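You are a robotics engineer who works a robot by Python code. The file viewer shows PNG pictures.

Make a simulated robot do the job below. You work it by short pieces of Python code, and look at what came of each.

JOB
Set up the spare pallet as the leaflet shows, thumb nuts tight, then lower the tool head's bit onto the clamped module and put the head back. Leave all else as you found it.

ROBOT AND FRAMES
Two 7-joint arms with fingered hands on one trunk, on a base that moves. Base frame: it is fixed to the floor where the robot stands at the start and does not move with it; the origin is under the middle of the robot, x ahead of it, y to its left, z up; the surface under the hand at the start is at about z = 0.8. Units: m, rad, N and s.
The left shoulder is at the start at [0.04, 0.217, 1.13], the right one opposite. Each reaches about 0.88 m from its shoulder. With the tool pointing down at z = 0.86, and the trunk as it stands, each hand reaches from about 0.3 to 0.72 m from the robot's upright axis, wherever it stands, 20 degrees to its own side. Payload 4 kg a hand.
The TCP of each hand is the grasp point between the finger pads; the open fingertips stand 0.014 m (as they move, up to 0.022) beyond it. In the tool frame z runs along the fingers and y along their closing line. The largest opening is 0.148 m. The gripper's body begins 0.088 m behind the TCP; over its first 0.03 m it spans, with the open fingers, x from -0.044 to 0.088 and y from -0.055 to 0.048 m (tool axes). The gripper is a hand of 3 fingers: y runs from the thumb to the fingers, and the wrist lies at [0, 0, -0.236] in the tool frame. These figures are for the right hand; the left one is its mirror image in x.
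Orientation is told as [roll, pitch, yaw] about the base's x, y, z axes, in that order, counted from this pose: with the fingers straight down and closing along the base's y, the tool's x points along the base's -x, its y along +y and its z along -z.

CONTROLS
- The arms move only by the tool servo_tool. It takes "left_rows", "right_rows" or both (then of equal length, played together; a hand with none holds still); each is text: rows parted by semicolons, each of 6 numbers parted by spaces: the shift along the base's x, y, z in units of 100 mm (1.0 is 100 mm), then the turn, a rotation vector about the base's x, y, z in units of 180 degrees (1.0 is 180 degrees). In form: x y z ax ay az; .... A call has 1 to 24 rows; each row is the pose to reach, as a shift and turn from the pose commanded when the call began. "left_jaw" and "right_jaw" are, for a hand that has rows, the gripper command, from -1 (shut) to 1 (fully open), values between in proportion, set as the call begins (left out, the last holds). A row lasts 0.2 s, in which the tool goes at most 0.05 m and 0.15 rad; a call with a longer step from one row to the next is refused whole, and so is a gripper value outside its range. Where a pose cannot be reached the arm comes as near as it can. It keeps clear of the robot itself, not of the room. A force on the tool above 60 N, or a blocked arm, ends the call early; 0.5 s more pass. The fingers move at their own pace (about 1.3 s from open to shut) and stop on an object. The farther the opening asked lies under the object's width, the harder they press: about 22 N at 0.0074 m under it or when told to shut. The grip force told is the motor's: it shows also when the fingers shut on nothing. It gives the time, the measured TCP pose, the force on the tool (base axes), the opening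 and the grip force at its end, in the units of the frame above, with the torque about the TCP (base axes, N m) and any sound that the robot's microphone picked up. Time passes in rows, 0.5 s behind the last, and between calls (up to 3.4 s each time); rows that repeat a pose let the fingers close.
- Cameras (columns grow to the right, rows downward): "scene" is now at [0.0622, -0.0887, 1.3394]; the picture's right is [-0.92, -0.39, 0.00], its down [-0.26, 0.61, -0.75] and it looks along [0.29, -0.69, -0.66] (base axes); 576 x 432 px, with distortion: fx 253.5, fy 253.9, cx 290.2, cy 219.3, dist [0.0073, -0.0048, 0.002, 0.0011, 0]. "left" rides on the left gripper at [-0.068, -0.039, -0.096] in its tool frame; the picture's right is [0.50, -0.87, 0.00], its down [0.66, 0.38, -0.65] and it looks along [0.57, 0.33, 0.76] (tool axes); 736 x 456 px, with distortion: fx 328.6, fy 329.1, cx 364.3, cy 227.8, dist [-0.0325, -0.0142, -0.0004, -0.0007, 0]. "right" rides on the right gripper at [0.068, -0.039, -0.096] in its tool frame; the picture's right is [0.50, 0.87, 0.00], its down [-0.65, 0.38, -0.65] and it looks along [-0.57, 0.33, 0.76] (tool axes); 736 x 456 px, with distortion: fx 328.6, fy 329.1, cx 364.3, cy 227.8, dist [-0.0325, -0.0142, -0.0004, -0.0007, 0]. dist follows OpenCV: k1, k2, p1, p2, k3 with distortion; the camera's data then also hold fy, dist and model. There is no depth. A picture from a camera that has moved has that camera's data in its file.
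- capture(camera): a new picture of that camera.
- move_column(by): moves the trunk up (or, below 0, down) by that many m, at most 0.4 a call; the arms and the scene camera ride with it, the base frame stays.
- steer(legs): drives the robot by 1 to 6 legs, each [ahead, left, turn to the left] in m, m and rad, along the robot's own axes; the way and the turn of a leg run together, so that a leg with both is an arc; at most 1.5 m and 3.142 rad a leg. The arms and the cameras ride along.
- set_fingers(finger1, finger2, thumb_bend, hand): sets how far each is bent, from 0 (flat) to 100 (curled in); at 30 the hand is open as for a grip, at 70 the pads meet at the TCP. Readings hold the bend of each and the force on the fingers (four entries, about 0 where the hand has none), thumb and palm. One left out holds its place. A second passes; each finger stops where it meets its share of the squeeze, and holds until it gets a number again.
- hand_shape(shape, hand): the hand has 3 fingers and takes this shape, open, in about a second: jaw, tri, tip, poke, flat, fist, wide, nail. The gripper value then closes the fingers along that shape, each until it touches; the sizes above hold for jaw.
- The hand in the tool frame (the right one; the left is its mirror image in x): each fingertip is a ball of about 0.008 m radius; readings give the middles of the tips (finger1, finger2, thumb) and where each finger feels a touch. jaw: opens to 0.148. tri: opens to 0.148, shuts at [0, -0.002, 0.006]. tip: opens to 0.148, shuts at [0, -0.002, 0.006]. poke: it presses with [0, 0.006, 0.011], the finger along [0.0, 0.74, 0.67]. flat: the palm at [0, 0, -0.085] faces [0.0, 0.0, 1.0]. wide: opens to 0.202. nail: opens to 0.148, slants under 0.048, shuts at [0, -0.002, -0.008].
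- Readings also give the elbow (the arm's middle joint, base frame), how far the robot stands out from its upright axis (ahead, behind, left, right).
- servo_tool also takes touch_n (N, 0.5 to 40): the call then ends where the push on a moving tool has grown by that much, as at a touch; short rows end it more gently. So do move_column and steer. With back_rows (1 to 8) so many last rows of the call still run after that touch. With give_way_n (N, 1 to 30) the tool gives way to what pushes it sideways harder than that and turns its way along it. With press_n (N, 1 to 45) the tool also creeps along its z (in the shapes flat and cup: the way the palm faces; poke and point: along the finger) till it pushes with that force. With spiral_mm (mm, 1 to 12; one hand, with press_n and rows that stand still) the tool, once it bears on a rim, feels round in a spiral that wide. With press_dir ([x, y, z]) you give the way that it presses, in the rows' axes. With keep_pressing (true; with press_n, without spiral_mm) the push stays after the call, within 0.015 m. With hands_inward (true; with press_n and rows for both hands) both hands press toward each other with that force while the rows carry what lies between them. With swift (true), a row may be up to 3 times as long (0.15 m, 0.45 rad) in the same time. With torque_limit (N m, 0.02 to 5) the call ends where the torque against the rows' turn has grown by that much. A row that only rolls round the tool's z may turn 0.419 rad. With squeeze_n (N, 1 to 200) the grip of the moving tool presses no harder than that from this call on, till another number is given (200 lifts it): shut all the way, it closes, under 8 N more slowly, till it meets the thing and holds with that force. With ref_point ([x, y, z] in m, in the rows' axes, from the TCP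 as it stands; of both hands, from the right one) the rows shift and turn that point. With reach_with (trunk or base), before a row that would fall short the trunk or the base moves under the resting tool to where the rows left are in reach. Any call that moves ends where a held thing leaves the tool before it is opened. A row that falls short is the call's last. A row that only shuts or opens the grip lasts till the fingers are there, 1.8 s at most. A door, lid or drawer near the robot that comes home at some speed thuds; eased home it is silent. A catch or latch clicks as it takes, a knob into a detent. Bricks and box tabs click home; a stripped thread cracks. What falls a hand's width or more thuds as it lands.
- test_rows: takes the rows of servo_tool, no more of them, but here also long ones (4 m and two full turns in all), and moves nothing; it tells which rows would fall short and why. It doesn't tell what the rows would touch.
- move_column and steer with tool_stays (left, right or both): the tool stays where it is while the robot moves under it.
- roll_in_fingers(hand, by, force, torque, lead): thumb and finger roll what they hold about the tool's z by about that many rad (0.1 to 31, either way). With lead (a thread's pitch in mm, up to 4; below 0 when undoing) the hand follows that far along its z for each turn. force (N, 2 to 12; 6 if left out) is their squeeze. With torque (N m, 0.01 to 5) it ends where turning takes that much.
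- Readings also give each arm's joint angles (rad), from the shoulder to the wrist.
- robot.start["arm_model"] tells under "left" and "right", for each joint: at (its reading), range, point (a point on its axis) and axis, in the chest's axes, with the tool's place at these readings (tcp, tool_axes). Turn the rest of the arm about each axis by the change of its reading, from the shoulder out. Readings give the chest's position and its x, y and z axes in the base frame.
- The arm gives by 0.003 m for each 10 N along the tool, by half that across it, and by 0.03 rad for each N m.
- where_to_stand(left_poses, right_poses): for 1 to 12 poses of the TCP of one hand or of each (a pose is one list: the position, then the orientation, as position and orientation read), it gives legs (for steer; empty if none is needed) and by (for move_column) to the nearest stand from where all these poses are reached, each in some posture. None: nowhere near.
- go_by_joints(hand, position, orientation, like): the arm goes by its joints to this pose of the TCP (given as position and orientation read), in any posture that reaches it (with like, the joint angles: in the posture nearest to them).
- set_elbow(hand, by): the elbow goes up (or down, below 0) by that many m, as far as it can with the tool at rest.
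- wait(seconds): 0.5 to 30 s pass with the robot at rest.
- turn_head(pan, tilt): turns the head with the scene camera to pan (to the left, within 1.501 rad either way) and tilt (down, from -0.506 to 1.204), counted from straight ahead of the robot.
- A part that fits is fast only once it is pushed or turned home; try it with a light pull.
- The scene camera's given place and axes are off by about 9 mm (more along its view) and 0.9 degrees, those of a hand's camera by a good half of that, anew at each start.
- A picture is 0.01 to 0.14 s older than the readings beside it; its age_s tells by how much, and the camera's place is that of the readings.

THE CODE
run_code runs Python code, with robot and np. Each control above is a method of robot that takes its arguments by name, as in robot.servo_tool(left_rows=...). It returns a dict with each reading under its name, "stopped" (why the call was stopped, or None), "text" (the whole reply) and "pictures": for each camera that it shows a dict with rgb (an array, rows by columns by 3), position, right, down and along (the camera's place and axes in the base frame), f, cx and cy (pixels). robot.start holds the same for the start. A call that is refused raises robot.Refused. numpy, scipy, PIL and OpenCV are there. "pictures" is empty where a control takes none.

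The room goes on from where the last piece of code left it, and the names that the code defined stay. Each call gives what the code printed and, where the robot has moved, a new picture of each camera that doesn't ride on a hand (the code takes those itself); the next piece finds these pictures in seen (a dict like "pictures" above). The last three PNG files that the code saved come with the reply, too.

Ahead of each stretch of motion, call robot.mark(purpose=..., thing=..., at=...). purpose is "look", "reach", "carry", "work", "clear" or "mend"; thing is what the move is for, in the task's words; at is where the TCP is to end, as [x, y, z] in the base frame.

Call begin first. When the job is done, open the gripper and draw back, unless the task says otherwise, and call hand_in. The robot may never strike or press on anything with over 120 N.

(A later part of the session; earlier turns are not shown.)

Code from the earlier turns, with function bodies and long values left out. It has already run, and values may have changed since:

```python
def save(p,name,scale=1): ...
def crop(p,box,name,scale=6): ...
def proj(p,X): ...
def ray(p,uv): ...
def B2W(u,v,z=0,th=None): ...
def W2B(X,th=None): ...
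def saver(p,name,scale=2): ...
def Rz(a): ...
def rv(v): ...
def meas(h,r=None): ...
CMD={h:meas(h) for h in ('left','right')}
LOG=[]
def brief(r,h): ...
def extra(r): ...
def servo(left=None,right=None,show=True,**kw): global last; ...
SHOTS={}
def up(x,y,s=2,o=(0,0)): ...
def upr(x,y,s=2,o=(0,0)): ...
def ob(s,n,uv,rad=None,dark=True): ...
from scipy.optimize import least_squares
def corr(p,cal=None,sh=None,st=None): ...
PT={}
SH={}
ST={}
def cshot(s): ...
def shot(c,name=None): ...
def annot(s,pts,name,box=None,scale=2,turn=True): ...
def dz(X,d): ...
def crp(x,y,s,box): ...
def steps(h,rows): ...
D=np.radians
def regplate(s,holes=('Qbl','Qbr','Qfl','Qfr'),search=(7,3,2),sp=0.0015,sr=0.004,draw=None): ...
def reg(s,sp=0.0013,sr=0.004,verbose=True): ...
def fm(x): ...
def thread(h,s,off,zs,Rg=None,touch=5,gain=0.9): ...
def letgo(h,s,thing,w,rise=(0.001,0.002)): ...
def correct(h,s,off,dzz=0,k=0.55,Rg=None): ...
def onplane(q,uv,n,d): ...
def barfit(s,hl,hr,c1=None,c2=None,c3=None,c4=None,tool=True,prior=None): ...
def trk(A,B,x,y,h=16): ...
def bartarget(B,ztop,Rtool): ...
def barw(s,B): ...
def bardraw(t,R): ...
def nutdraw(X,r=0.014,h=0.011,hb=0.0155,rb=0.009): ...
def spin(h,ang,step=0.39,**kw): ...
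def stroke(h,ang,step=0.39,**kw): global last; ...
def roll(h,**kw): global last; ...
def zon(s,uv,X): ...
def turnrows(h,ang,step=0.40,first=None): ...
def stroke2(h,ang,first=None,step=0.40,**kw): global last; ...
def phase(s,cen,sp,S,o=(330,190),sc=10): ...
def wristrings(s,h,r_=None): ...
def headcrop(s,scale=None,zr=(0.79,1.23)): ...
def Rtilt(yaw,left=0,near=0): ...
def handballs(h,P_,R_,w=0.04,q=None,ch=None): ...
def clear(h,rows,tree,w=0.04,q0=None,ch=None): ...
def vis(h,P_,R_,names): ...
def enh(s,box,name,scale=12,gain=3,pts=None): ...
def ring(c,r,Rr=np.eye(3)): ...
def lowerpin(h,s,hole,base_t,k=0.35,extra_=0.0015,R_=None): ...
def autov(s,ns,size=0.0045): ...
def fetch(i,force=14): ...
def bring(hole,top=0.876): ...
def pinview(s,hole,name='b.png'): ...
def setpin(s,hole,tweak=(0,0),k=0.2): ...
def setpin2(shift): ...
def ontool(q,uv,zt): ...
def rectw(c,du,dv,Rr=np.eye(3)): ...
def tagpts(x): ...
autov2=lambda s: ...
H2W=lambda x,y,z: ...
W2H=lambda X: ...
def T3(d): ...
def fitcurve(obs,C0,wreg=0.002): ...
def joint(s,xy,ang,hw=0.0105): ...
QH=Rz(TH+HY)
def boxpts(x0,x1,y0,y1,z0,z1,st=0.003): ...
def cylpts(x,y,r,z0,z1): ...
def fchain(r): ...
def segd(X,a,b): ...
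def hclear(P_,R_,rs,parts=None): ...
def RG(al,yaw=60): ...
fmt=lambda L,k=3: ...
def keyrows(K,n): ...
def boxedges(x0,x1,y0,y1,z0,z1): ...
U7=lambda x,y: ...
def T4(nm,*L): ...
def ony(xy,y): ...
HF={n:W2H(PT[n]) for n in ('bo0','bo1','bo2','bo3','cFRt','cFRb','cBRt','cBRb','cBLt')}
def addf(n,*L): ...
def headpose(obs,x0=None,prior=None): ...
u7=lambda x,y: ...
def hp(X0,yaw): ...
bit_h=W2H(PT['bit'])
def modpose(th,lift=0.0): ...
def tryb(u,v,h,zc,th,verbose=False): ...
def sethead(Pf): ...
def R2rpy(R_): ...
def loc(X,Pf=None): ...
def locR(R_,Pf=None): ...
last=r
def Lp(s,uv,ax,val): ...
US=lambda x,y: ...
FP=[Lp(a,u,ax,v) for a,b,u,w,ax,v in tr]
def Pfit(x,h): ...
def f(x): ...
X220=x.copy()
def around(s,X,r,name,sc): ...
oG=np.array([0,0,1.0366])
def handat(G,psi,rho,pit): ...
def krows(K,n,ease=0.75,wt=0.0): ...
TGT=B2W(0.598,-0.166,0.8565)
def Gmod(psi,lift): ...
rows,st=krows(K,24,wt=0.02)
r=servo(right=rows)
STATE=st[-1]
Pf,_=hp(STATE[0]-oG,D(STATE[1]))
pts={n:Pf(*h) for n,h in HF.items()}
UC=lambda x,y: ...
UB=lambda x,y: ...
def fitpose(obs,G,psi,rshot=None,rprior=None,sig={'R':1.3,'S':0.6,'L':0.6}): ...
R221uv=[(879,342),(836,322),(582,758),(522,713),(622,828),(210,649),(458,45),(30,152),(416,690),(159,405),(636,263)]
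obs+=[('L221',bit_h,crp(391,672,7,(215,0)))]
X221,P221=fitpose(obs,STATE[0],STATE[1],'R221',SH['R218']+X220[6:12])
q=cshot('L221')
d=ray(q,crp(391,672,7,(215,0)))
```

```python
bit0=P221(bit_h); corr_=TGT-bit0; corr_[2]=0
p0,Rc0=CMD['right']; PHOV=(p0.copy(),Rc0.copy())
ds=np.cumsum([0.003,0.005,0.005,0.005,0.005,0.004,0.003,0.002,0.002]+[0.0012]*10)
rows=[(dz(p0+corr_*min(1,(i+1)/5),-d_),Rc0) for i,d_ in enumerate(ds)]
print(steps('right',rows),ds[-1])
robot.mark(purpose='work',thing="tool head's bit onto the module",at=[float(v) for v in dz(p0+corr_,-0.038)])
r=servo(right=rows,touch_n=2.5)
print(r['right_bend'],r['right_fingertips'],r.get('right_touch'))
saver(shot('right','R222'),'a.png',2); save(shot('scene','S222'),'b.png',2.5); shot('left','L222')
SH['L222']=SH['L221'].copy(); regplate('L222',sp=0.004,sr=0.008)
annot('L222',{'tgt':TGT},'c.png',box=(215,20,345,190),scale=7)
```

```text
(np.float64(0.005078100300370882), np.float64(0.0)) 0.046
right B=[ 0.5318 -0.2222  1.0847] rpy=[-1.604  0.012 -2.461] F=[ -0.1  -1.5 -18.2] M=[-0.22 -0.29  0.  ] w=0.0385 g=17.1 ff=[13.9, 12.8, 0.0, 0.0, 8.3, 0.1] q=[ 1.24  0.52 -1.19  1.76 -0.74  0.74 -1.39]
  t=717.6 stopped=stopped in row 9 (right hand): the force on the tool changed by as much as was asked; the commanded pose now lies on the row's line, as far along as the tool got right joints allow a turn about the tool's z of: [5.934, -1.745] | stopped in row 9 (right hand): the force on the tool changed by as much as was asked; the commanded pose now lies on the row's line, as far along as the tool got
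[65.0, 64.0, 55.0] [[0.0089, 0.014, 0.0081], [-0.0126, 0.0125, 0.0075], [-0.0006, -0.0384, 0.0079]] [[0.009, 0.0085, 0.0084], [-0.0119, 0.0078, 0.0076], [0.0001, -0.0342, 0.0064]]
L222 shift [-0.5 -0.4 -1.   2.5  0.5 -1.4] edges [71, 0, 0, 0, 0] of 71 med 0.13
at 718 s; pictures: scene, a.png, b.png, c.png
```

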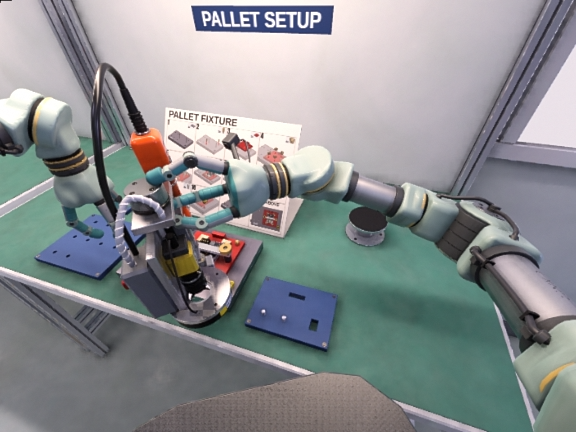

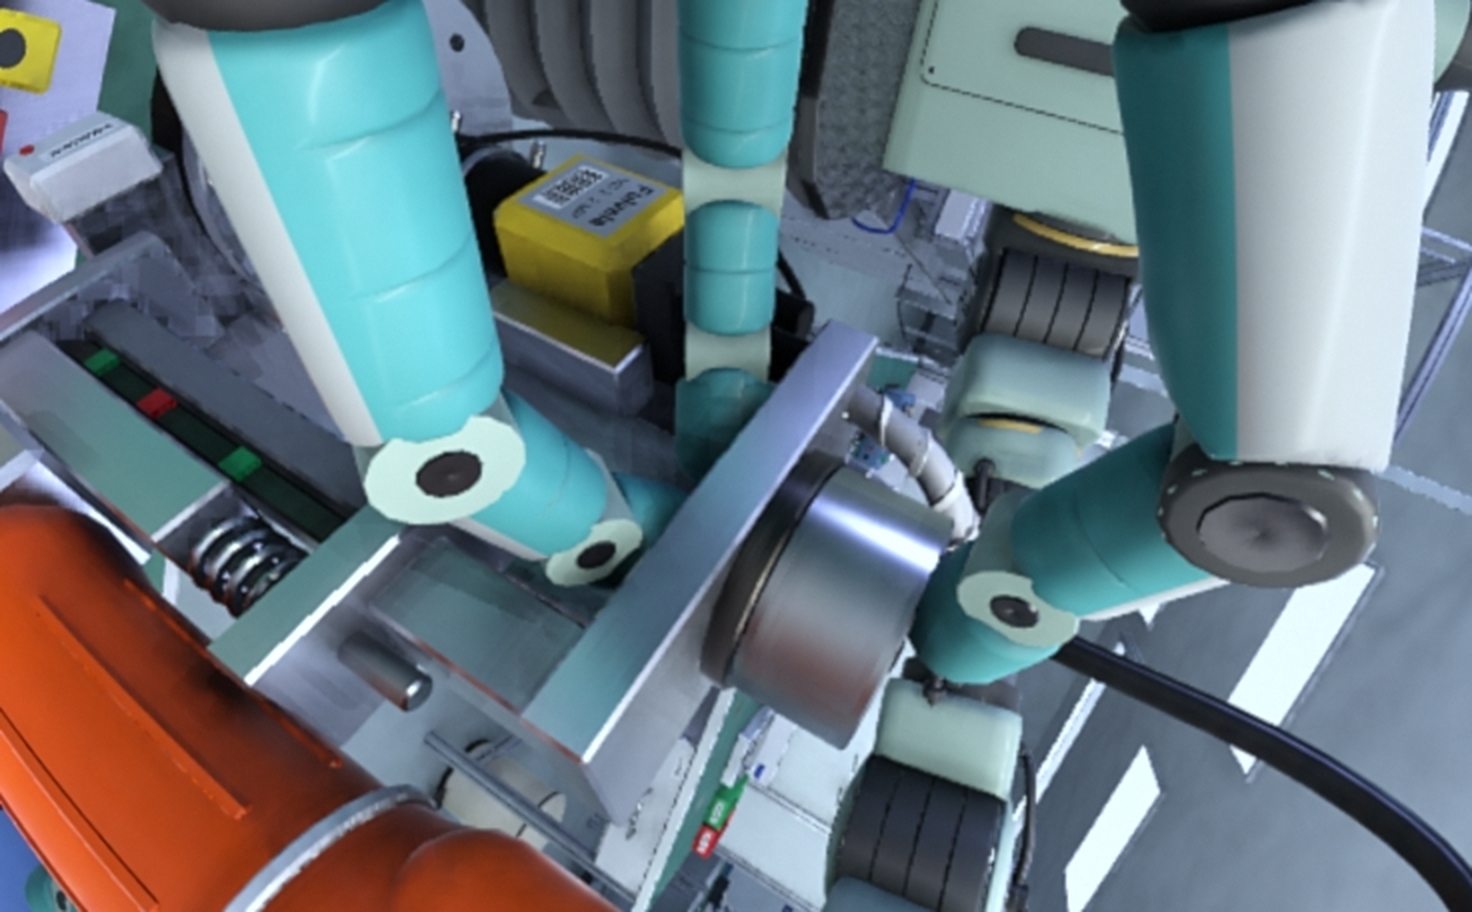

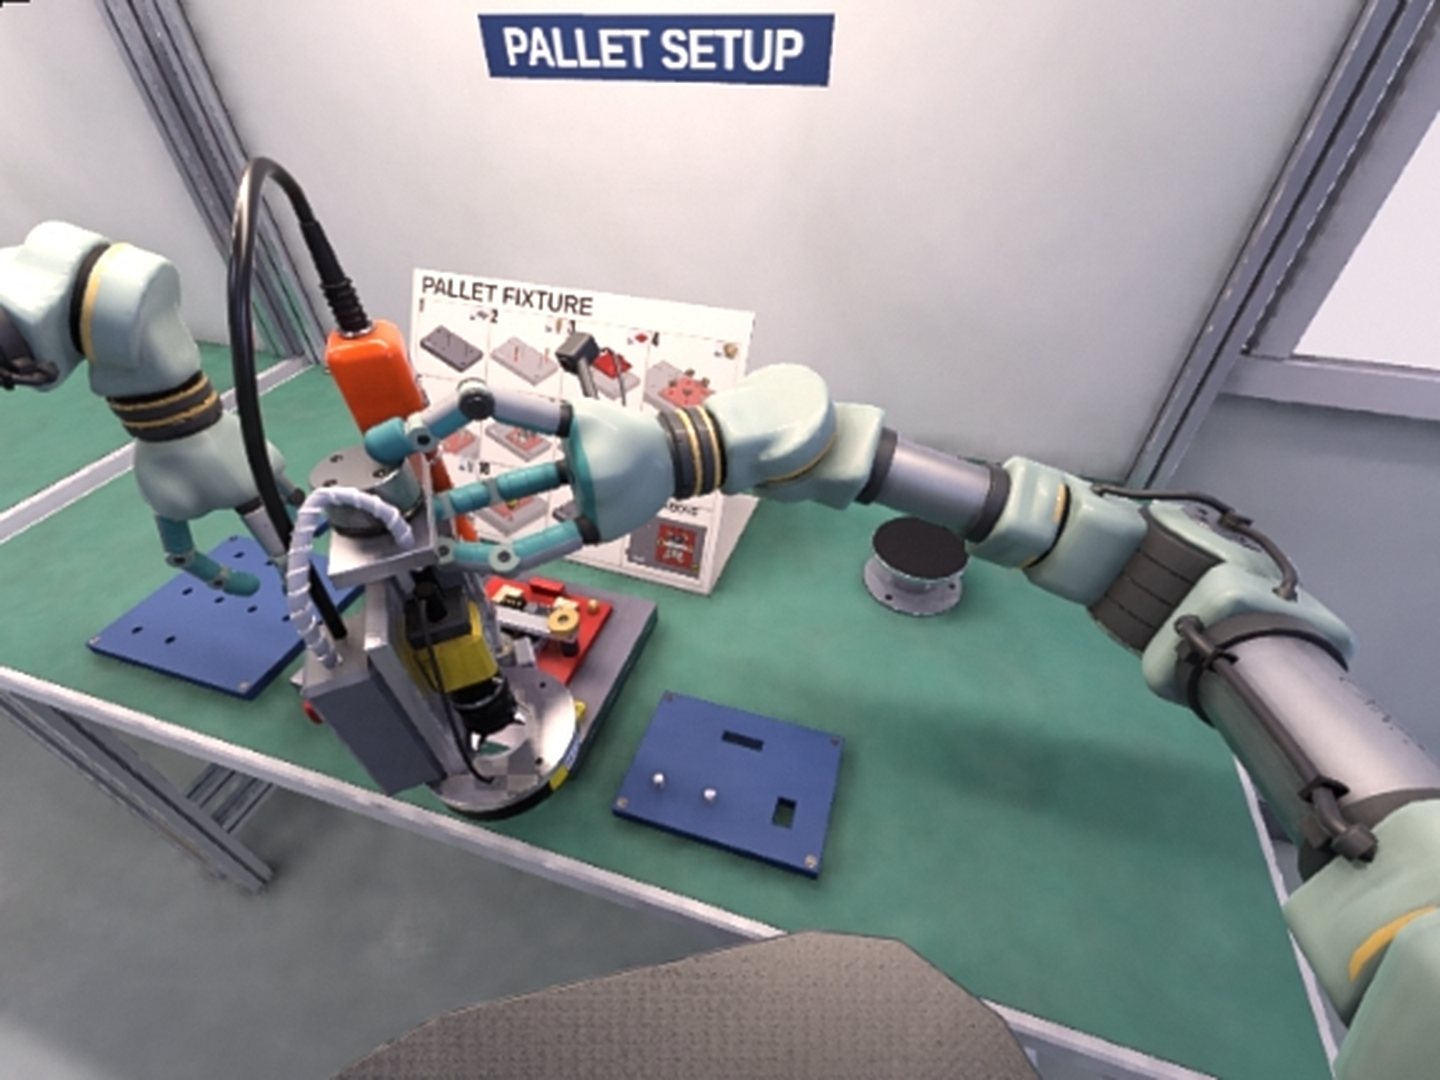

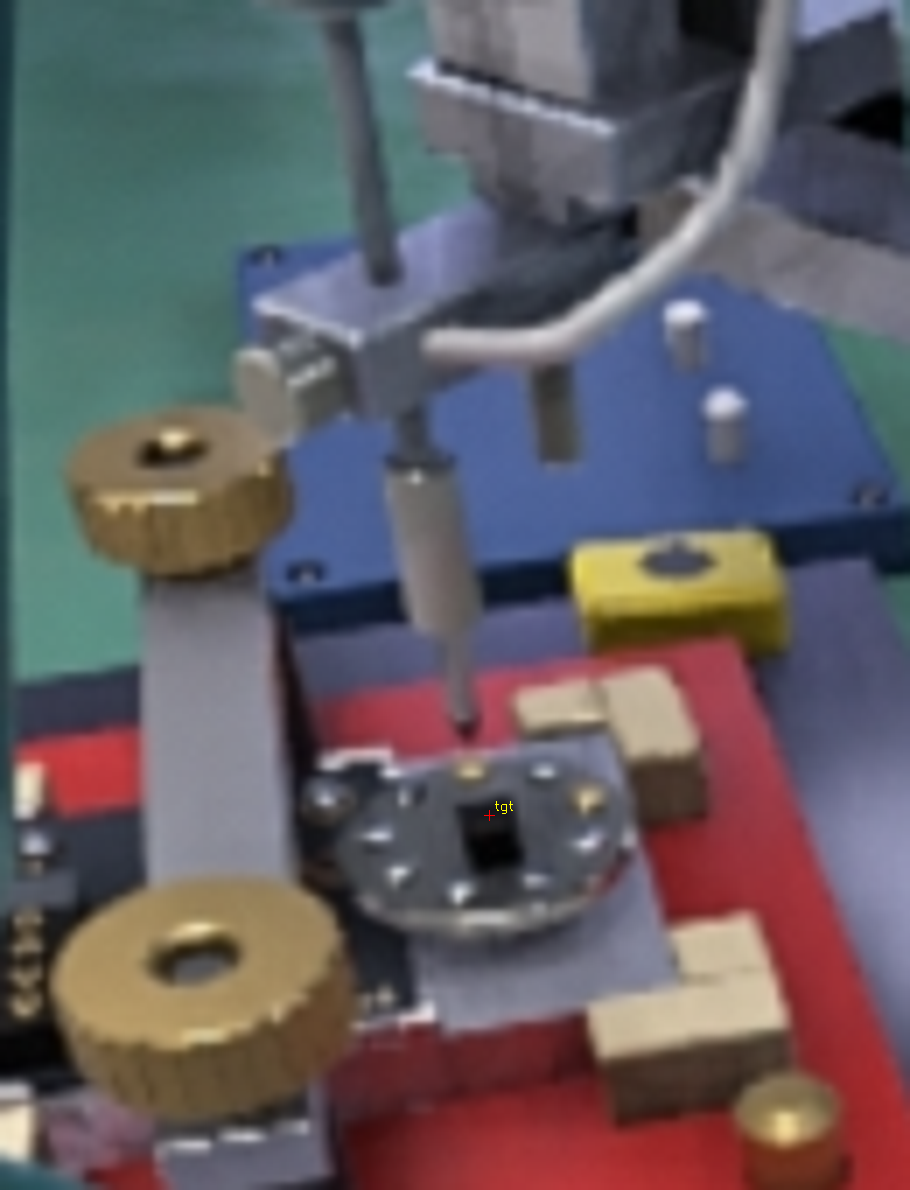

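```python
q=cshot('L222'); d=ray(q,crp(467,741,7,(215,20)))
for v in (-0.16,-0.1665,-0.172,-0.178): 
    o=W2B(q['position']); dd=W2B(d); print(o+dd*(v-o[1])/dd[1])
print(W2B(bit0+meas('right')[0]-SHOTS['R221']['meas'][0]))
print(W2B(CMD['right'][0]),W2B(PHOV[0]),W2B(SHOTS['R221']['meas'][0]))
print(last['text'])
```

```text
[ 0.5988 -0.16    0.8705]
[ 0.5988 -0.1665  0.8668]
[ 0.5988 -0.172   0.8636]
[ 0.5988 -0.178   0.8602]
[ 0.598  -0.1666  0.8651]
[ 0.5318 -0.2222  1.0847] [ 0.5342 -0.2235  1.1151] [ 0.536  -0.2231  1.1139]
clock: 717.6
left_position: [0.537, -0.2088, 0.9261]
left_orientation: [0.01, 0.009, 1.397]
left_force: [-0.7, -0.3, -0.4]
left_moment: [0.0, -0.01, 0.01]
left_gripper_width: 0.0296
left_grip_force: 0.1
left_shape: jaw
left_bend: [62.0, 62.0, 62.0]
left_finger forces: [0.0, 0.0, 0.1, 0.1, 0.0, 0.0]
left_fingertips: [[-0.0204, 0.0114, 0.0065], [0.0194, 0.0124, 0.0065], [-0.0001, -0.0225, 0.0064]]
left_joint angles: [1.827, 0.602, -1.915, 1.157, -1.848, 1.787, -0.309]
left_elbow: [0.2627, -0.1222, 1.1832]
right_position: [0.3987, -0.4162, 1.0847]
right_orientation: [-1.604, 0.012, -2.872]
right_force: [-0.7, -1.3, -18.2]
right_moment: [-0.32, -0.18, 0.0]
right_gripper_width: 0.0385
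right_grip_force: 17.1
right_shape: fingers
right_bend: [65.0, 64.0, 55.0]
right_finger forces: [13.9, 12.8, 0.0, 0.0, 8.3, 0.1]
right_fingertips: [[0.0089, 0.014, 0.0081], [-0.0126, 0.0125, 0.0075], [-0.0006, -0.0384, 0.0079]]
right_touch: [[0.009, 0.0085, 0.0084], [-0.0119, 0.0078, 0.0076], [0.0001, -0.0342, 0.0064]]
right_joint angles: [1.244, 0.515, -1.19, 1.756, -0.738, 0.738, -1.391]
right_elbow: [0.3404, -0.8941, 1.016]
right joints allow a turn about the tool's z of: [5.934, -1.745]
trunk travel left (down, up): [-0.284, 0.221]
robot x, y, heading: [-0.0499, -0.5494, 0.084]
stands out: [0.692, 0.276, 0.477, 0.444]
chest position: [-0.0418, -0.548, 1.113]
chest axes: [[0.9964, 0.0846, -0.0069], [-0.0846, 0.9964, -0.0009], [0.0068, 0.0015, 1.0]]
head pan, tilt: [-0.201, 0.7]
stopped in row 9 (right hand): the force on the tool changed by as much as was asked; the commanded pose now lies on the row's line, as far along as the tool got
at 718 s; pictures: none, as the robot has not moved
```

```python
p0=CMD['right'][0]
ds=np.cumsum([0.002,0.002,0.002,0.0015,0.0012,0.001,0.001,0.001,0.001])
rows=[(dz(p0,-d_),Rc0) for d_ in ds]
r=servo(right=rows,touch_n=4)
print(r['right_bend'],r['right_fingertips'],r.get('right_touch'))
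saver(shot('right','R223'),'a.png',2); shot('scene','S223'); shot('left','L223')
SH['L223']=SH['L222'].copy(); regplate('L223',sp=0.004,sr=0.008)
annot('L223',{'tgt':TGT},'c.png',box=(215,20,345,190),scale=7)
```

```text
right B=[ 0.5311 -0.2232  1.0846] rpy=[-1.614  0.013 -2.47 ] F=[ -0.8  -0.7 -15. ] M=[-0.18 -0.28 -0.02] w=0.0384 g=16.5 ff=[12.9, 11.7, 0.0, 0.0, 9.3, 0.0] q=[ 1.23  0.52 -1.18  1.76 -0.74  0.73 -1.39]
  t=718.8 stopped=stopped in row 3 (right hand): the force on the tool changed by as much as was asked; the commanded pose now lies on the row's line, as far along as the tool got right joints allow a turn about the tool's z of: [5.934, -1.745] | stopped in row 3 (right hand): the force on the tool changed by as much as was asked; the commanded pose now lies on the row's line, as far along as the tool got
[66.0, 64.0, 55.0] [[0.0091, 0.0128, 0.0082], [-0.0126, 0.0125, 0.0075], [-0.0001, -0.04, 0.0084]] [[0.0096, 0.0077, 0.0092], [-0.013, 0.0081, 0.0084], [-0.0003, -0.034, 0.0067]]
L223 shift [-0.6 -0.3 -0.9  2.1 -0.8 -0.9] edges [72, 0, 0, 0, 0] of 72 med 0.15
at 719 s; pictures: scene, a.png, c.png
```

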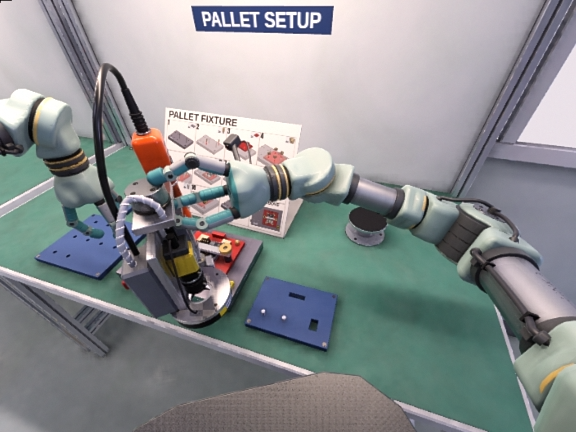

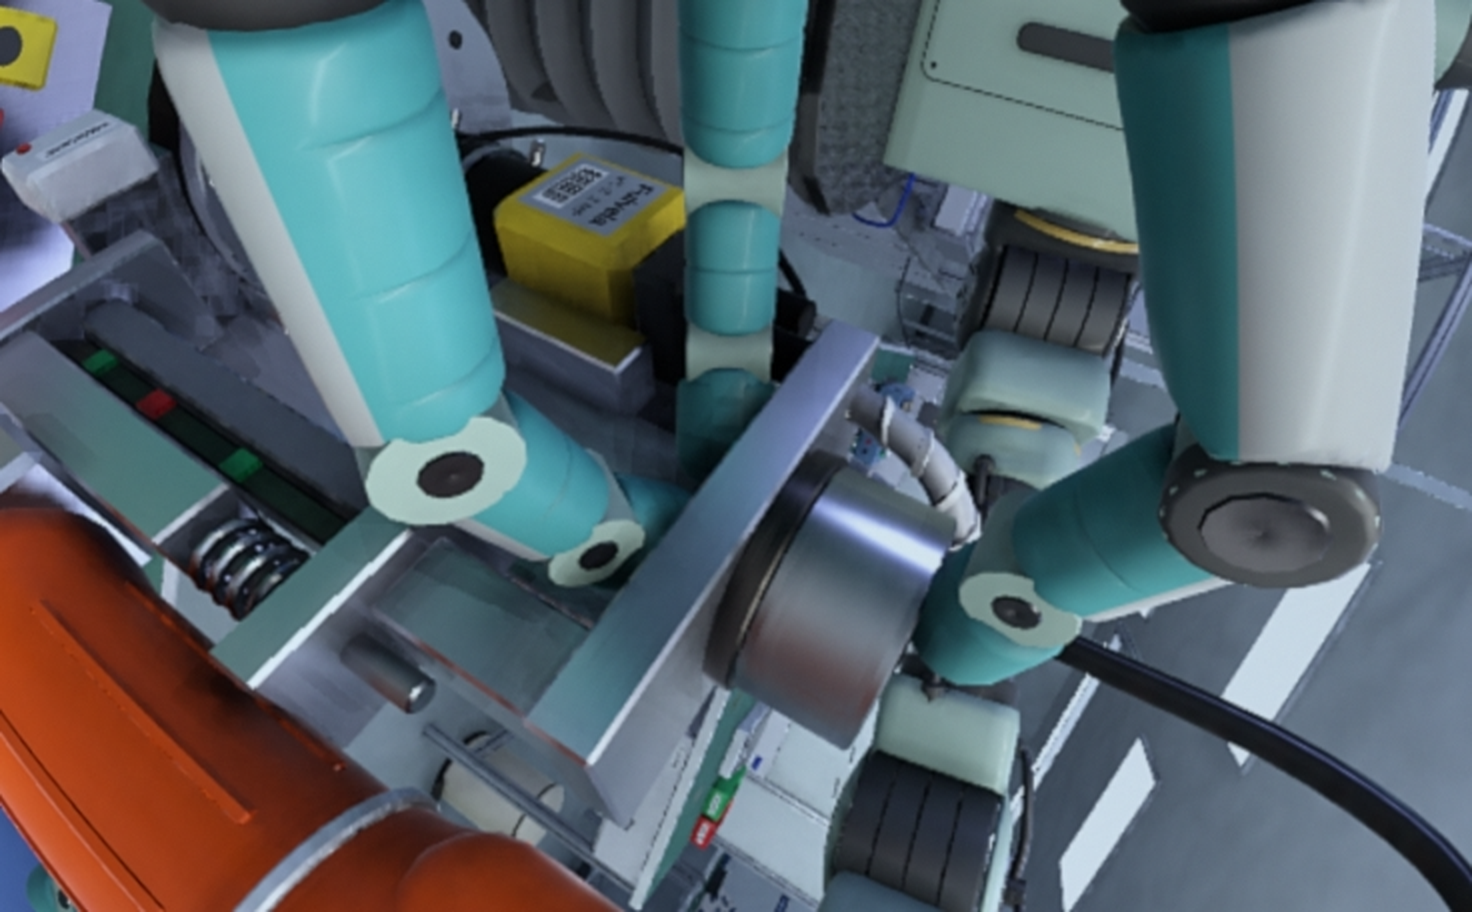

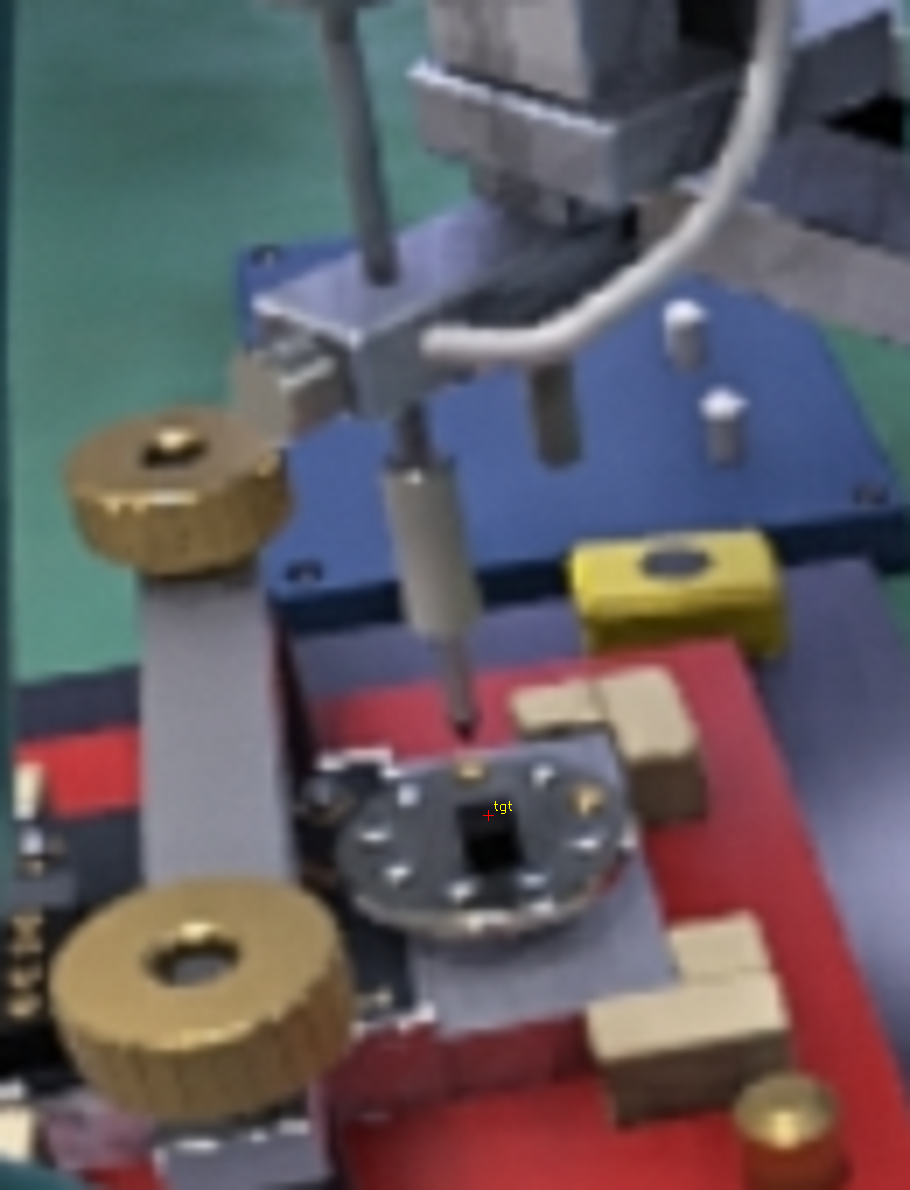

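```python
r=robot.wait(seconds=1.5); last=r; LOG.append(r); print(brief(r,'right')); print(r['right_force'],r['right_moment'],extra(r))
F_=W2B(np.array(r['right_force'])); M_=W2B(np.array(r['right_moment']))
print(F_,M_)
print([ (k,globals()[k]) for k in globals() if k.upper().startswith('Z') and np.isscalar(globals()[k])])
```

```text
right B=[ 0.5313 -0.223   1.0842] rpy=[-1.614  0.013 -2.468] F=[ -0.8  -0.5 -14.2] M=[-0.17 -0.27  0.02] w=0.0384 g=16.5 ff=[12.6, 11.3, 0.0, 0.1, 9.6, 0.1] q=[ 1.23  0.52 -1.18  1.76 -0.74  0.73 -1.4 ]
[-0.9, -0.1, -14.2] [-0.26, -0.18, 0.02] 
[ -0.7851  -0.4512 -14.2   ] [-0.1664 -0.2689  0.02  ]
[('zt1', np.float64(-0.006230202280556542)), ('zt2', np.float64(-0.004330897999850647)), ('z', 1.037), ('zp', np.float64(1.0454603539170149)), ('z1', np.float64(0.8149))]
at 720 s; pictures: scene
```

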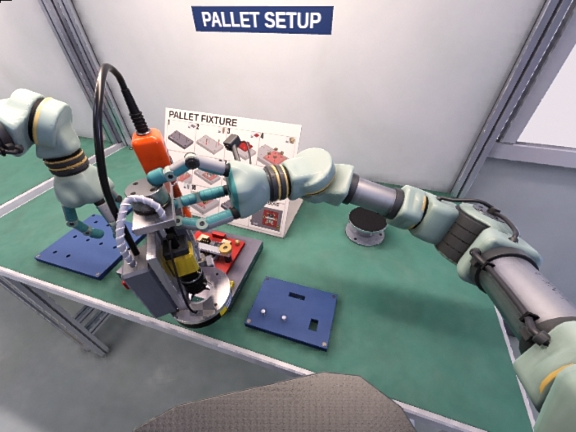

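```python
print('left mean',r['left_force'],r['left_moment'])
L=[x for x in LOG if x.get('clock',0)>640]
for x in L[-26:]:
    print(x['clock'],'R',np.round(W2B(np.array(x['right_force'])),1),np.round(W2B(np.array(x['right_moment'])),2),'L',np.round(W2B(np.array(x['left_force'])),1),x['right_finger forces'],'mean' if 'mean' in x['text'] else '')
saver(shot('left','L224'),'a.png',2); shot('scene','S224'); crop(SHOTS['S224'],(100,180,280,340),'b.png',7)
```

```text
left mean [0.3, 1.1, -0.4] [-0.03, 0.01, -0.01]
664.7 R [-0.3 -1.4  1. ] [-0.03 -0.09  0.01] L [ 0.   0.4 -0.2] [0.0, 0.1, 0.0, 0.1, 0.0, 1.1] 
669.2 R [-1.   0.   0.3] [-0.03  0.01 -0.01] L [0.2 0.4 1.2] [0.0, 0.1, 0.0, 0.1, 0.0, 0.1] 
670.4 R [ 0.8 -0.4 -0.5] [-0.01 -0.02  0.03] L [ 0.6 -0.5 -0.8] [0.0, 0.0, 0.1, 0.0, 0.0, 0.0] mean
672.5 R [-0.   0.5 -1. ] [0.   0.   0.02] L [-0.3  0.4  0.1] [0.0, 0.1, 0.1, 0.0, 0.0, 0.0] 
674.1 R [ 0.2 -0.4 -0.7] [ 0.02 -0.01 -0.01] L [-0.9  0.3  0.1] [0.0, 0.1, 0.0, 0.0, 0.0, 0.0] 
675.5 R [4.  0.2 0. ] [-0.22  0.07 -0.06] L [ 0.4 -0.8 -0.1] [0.8, 9.3, 0.1, 0.1, 13.0, 0.1] mean
677.6 R [1.4 0.4 0.5] [-0.    0.03 -0.05] L [-0.5  0.1  0.8] [0.4, 1.3, 0.0, 0.0, 0.1, 0.0] 
680.0 R [ 1.4 -1.7 -0.9] [ 0.01 -0.05 -0.01] L [ 0.3 -0.2 -0.2] [1.8, 0.0, 0.0, 0.1, 0.1, 0.1] 
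681.7 R [ 0.3  0.3 -0.2] [ 0.01 -0.02  0.  ] L [-0.1 -0.1  0.9] [0.1, 0.1, 0.0, 0.1, 0.0, 0.1] 
683.3 R [ 0.  -0.1 -0.4] [-0.01  0.01  0.  ] L [0.2 0.3 0.5] [0.0, 0.0, 0.0, 0.0, 0.0, 0.0] 
684.3 R [ 0.4 -0.   0.4] [-0.01 -0.03  0.  ] L [0.3 0.3 0.5] [0.0, 0.0, 0.1, 0.0, 0.0, 0.0] 
686.4 R [ 0.  -0.3  0.6] [-0.01  0.02  0.05] L [ 0.3 -0.2  0.6] [0.0, 0.0, 0.0, 0.1, 0.1, 0.0] 
692.1 R [-0.4  0.7 -0.9] [ 0.02 -0.01  0.03] L [-0.   0.5 -0.4] [0.0, 0.0, 0.0, 0.0, 0.0, 0.0] 
695.7 R [ 0.4 -0.6  0.3] [0.01 0.02 0.  ] L [-0.1 -0.2 -0.1] [0.0, 0.0, 0.0, 0.1, 0.0, 0.0] 
697.0 R [0.3 0.5 0.1] [0.04 0.04 0.01] L [-0.   0.1  0.5] [0.0, 0.2, 0.0, 0.1, 0.0, 0.0] mean
700.2 R [0.8 0.2 0.2] [-0.02  0.04  0.02] L [-0.3  0.2  0.3] [0.1, 0.0, 0.1, 0.0, 0.1, 0.0] 
702.7 R [-0.5  0.8  0. ] [-0.01 -0.    0.01] L [-0.   0.3 -1.3] [0.3, 0.0, 0.1, 0.0, 0.0, 0.0] 
703.4 R [-0.4  0.1 -0.3] [-0.    0.01 -0.01] L [0.2 0.5 0.3] [0.2, 0.1, 0.1, 0.1, 0.0, 0.1] 
704.5 R [ 1.1 -1.6  0.4] [ 0.17 -0.01  0.03] L [ 0.1 -0.1 -0.5] [7.4, 8.3, 0.0, 0.1, 16.2, 0.0] mean
705.5 R [ 0.1 -1.7  0.2] [ 0.14  0.04 -0.05] L [ 0.4  0.7 -0.1] [7.4, 8.4, 0.0, 0.1, 16.1, 0.0] mean
707.1 R [ -0.6   1.4 -16.9] [-0.18 -0.17  0.01] L [ 1.1 -0.7  0. ] [13.8, 12.2, 0.0, 0.0, 8.3, 0.0] 
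709.1 R [  0.1  -0.1 -18.6] [-0.29 -0.06  0.01] L [-0.3  0.3 -0.3] [14.1, 12.5, 0.0, 0.1, 7.8, 0.0] mean
715.3 R [ -0.1   0.3 -19.9] [-0.21 -0.28  0.02] L [ 0.1  0.3 -0.1] [14.4, 12.6, 0.1, 0.0, 8.1, 0.0] 
717.6 R [ -0.1  -1.5 -18.2] [-0.22 -0.29  0.  ] L [-0.5 -0.6 -0.4] [13.9, 12.8, 0.0, 0.0, 8.3, 0.1] 
718.8 R [ -0.8  -0.7 -15. ] [-0.18 -0.28 -0.02] L [-0.2 -0.4 -0.3] [12.9, 11.7, 0.0, 0.0, 9.3, 0.0] 
720.3 R [ -0.8  -0.5 -14.2] [-0.17 -0.27  0.02] L [-0.2  1.1 -0.4] [12.6, 11.3, 0.0, 0.1, 9.6, 0.1] mean
at 720 s; pictures: a.png, b.png
```

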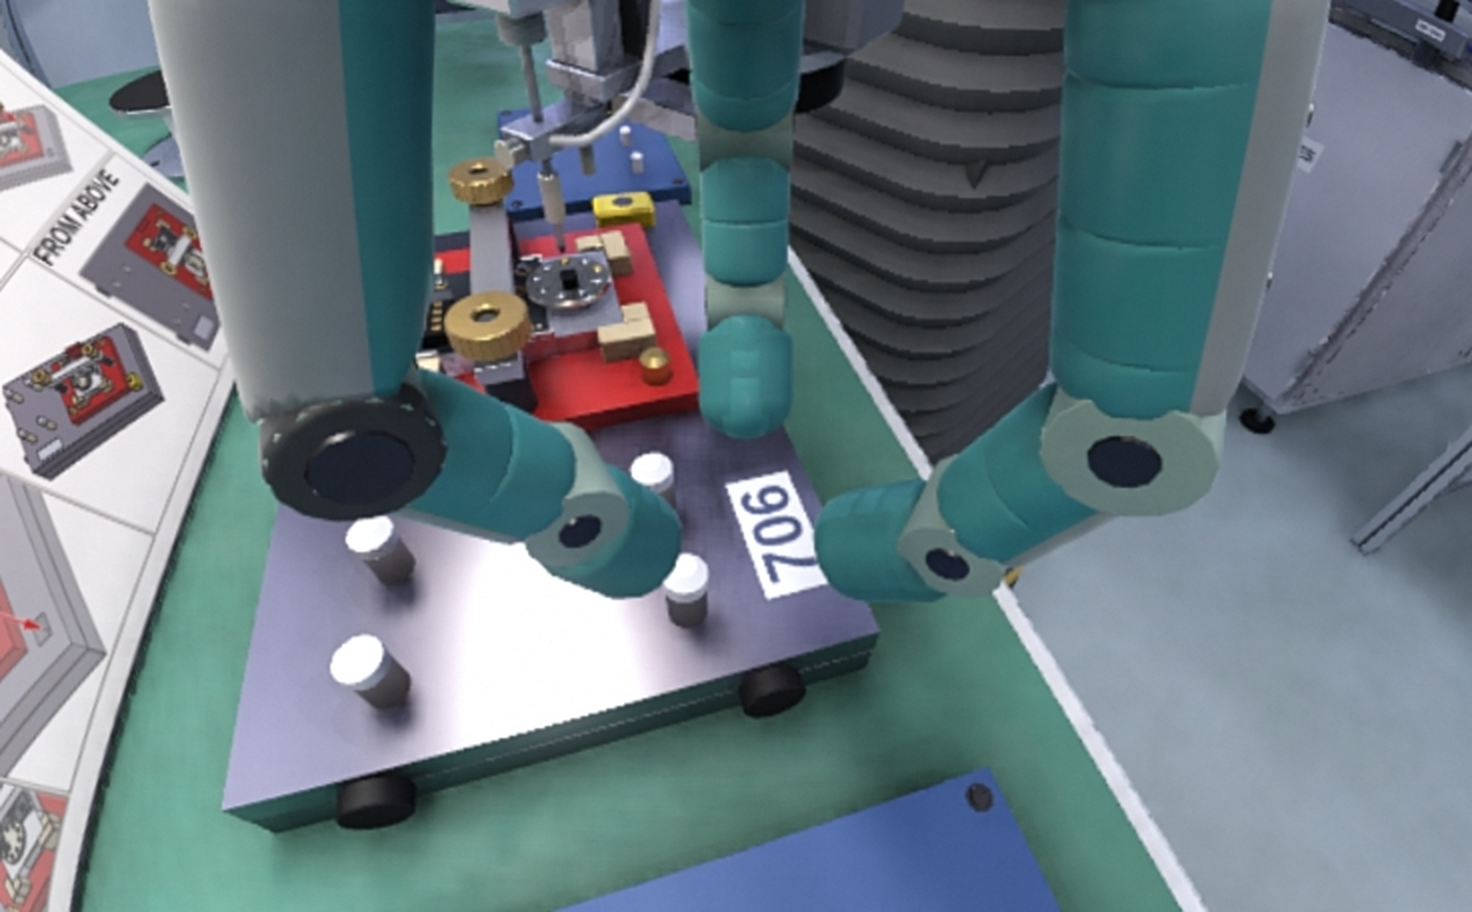

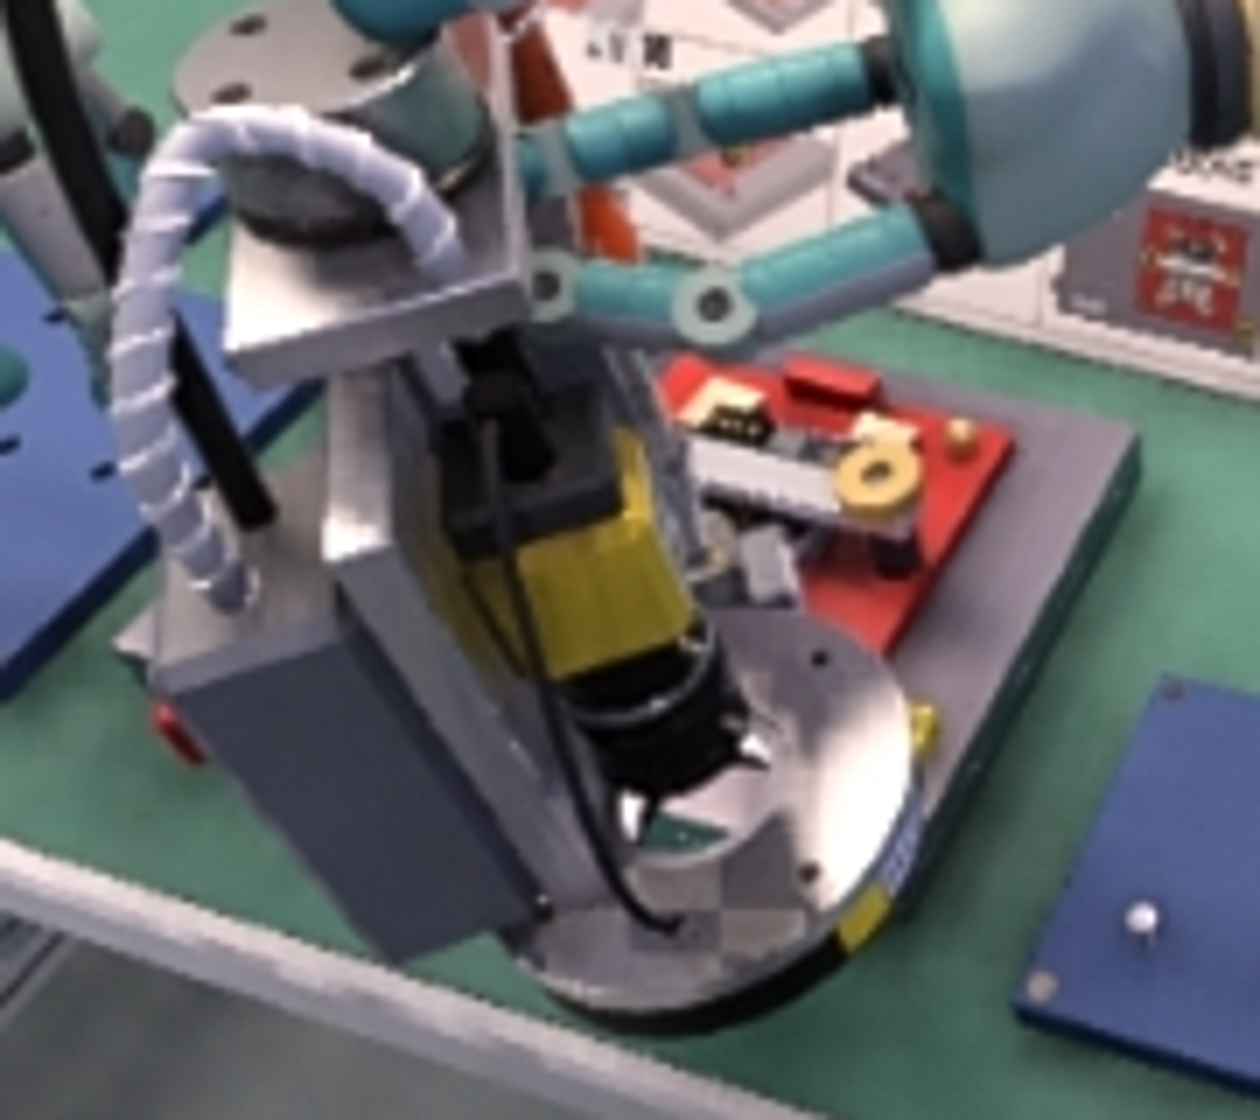

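```python
print([l for l in r['text'].split('\n') if 'mean' in l or 'force' in l]); print(r.keys())
x=[x for x in LOG if abs(x.get('clock',0)-709.1)<0.05][-1]; print([l for l in x['text'].split('\n') if 'mean' in l])
```

```text
['left_force: [0.3, 1.1, -0.4]', 'left_mean force: [0.1, -0.15, 0.0]', 'left_grip_force: 0.0', 'left_finger forces: [0.1, 0.0, 0.0, 0.0, 0.1, 0.1]', 'right_force: [-0.9, -0.1, -14.2]', 'right_mean force: [-1.19, -0.14, -14.59]', 'right_grip_force: 16.5', 'right_finger forces: [12.6, 11.3, 0.0, 0.1, 9.6, 0.1]']
dict_keys(['stopped', 'text', 'clock', 'left_position', 'left_orientation', 'left_force', 'left_mean force', 'left_moment', 'left_gripper_width', 'left_grip_force', 'left_shape', 'left_bend', 'left_finger forces', 'left_fingertips', 'left_joint angles', 'left_elbow', 'right_position', 'right_orientation', 'right_force', 'right_mean force', 'right_moment', 'right_gripper_width', 'right_grip_force', 'right_shape', 'right_bend', 'right_finger forces', 'right_fingertips', 'right_touch', 'right_joint angles', 'right_elbow', 'trunk travel left (down, up)', 'robot x, y, heading', 'stands out', 'chest position', 'chest axes', 'head pan, tilt', 'pictures'])
['left_mean force: [0.05, 0.26, -0.17]', 'right_mean force: [0.07, -0.15, -18.65]']
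at 720 s; pictures: none, as the robot has not moved
```

```python
p0,_=CMD['right']; CMD['right']=(p0,Rc0)
sh_=B2W(-0.006,-0.007,0)
robot.mark(purpose='mend',thing="tool head's bit onto the module",at=[float(v) for v in p0+sh_])
rows=[(dz(p0,0.003),Rc0),(dz(p0+0.25*sh_,0.006),Rc0),(dz(p0+0.7*sh_,0.007),Rc0),(dz(p0+sh_,0.006),Rc0)]
r=servo(right=rows)
p1=CMD['right'][0]
rows=[(dz(p1,-0.0015*(i+1)),Rc0) for i in range(12)]
r=servo(right=rows,touch_n=3.5)
print(r['right_bend'],r['right_fingertips'],r.get('right_touch'))
saver(shot('right','R225'),'a.png',2); shot('scene','S225'); shot('left','L225')
SH['L225']=SH['L223'].copy(); regplate('L225',sp=0.004,sr=0.008)
annot('L225',{'tgt':TGT+sh_},'c.png',box=(215,20,345,190),scale=7)
```

```text
right B=[ 0.5259 -0.23    1.0881] rpy=[-1.617  0.014 -2.469] F=[ -0.    0.8 -18.1] M=[-0.23 -0.21  0.  ] w=0.0387 g=17.2 ff=[14.5, 12.4, 0.1, 0.0, 8.0, 0.1] q=[ 1.24  0.54 -1.18  1.81 -0.74  0.7  -1.36]
  t=721.6 stopped=None right joints allow a turn about the tool's z of: [5.934, -1.92]
right B=[ 0.5257 -0.23    1.0818] rpy=[-1.618  0.017 -2.469] F=[ -1.1   0.1 -15.1] M=[-0.21 -0.34 -0.01] w=0.0386 g=16.9 ff=[13.1, 12.3, 0.0, 0.1, 9.6, 0.0] q=[ 1.22  0.54 -1.18  1.8  -0.74  0.7  -1.38]
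  t=723.6 stopped=stopped in row 8 (right hand): the force on the tool changed by as much as was asked; the commanded pose now lies on the row's line, as far along as the tool got right joints allow a turn about the tool's z of: [5.934, -1.92] | stopped in row 8 (right hand): the force on the tool changed by as much as was asked; the commanded pose now lies on the row's line, as far along as the tool got
[66.0, 64.0, 55.0] [[0.0091, 0.0128, 0.0082], [-0.0119, 0.0132, 0.0084], [0.0004, -0.0401, 0.0084]] [[0.0093, 0.0072, 0.0095], [-0.0119, 0.0082, 0.008], [0.0003, -0.0336, 0.007]]
L225 shift [-0.7 -0.6 -1.   2.6 -0.  -1.2] edges [71, 0, 0, 0, 0] of 71 med 0.16
at 724 s; pictures: scene, a.png, c.png
```

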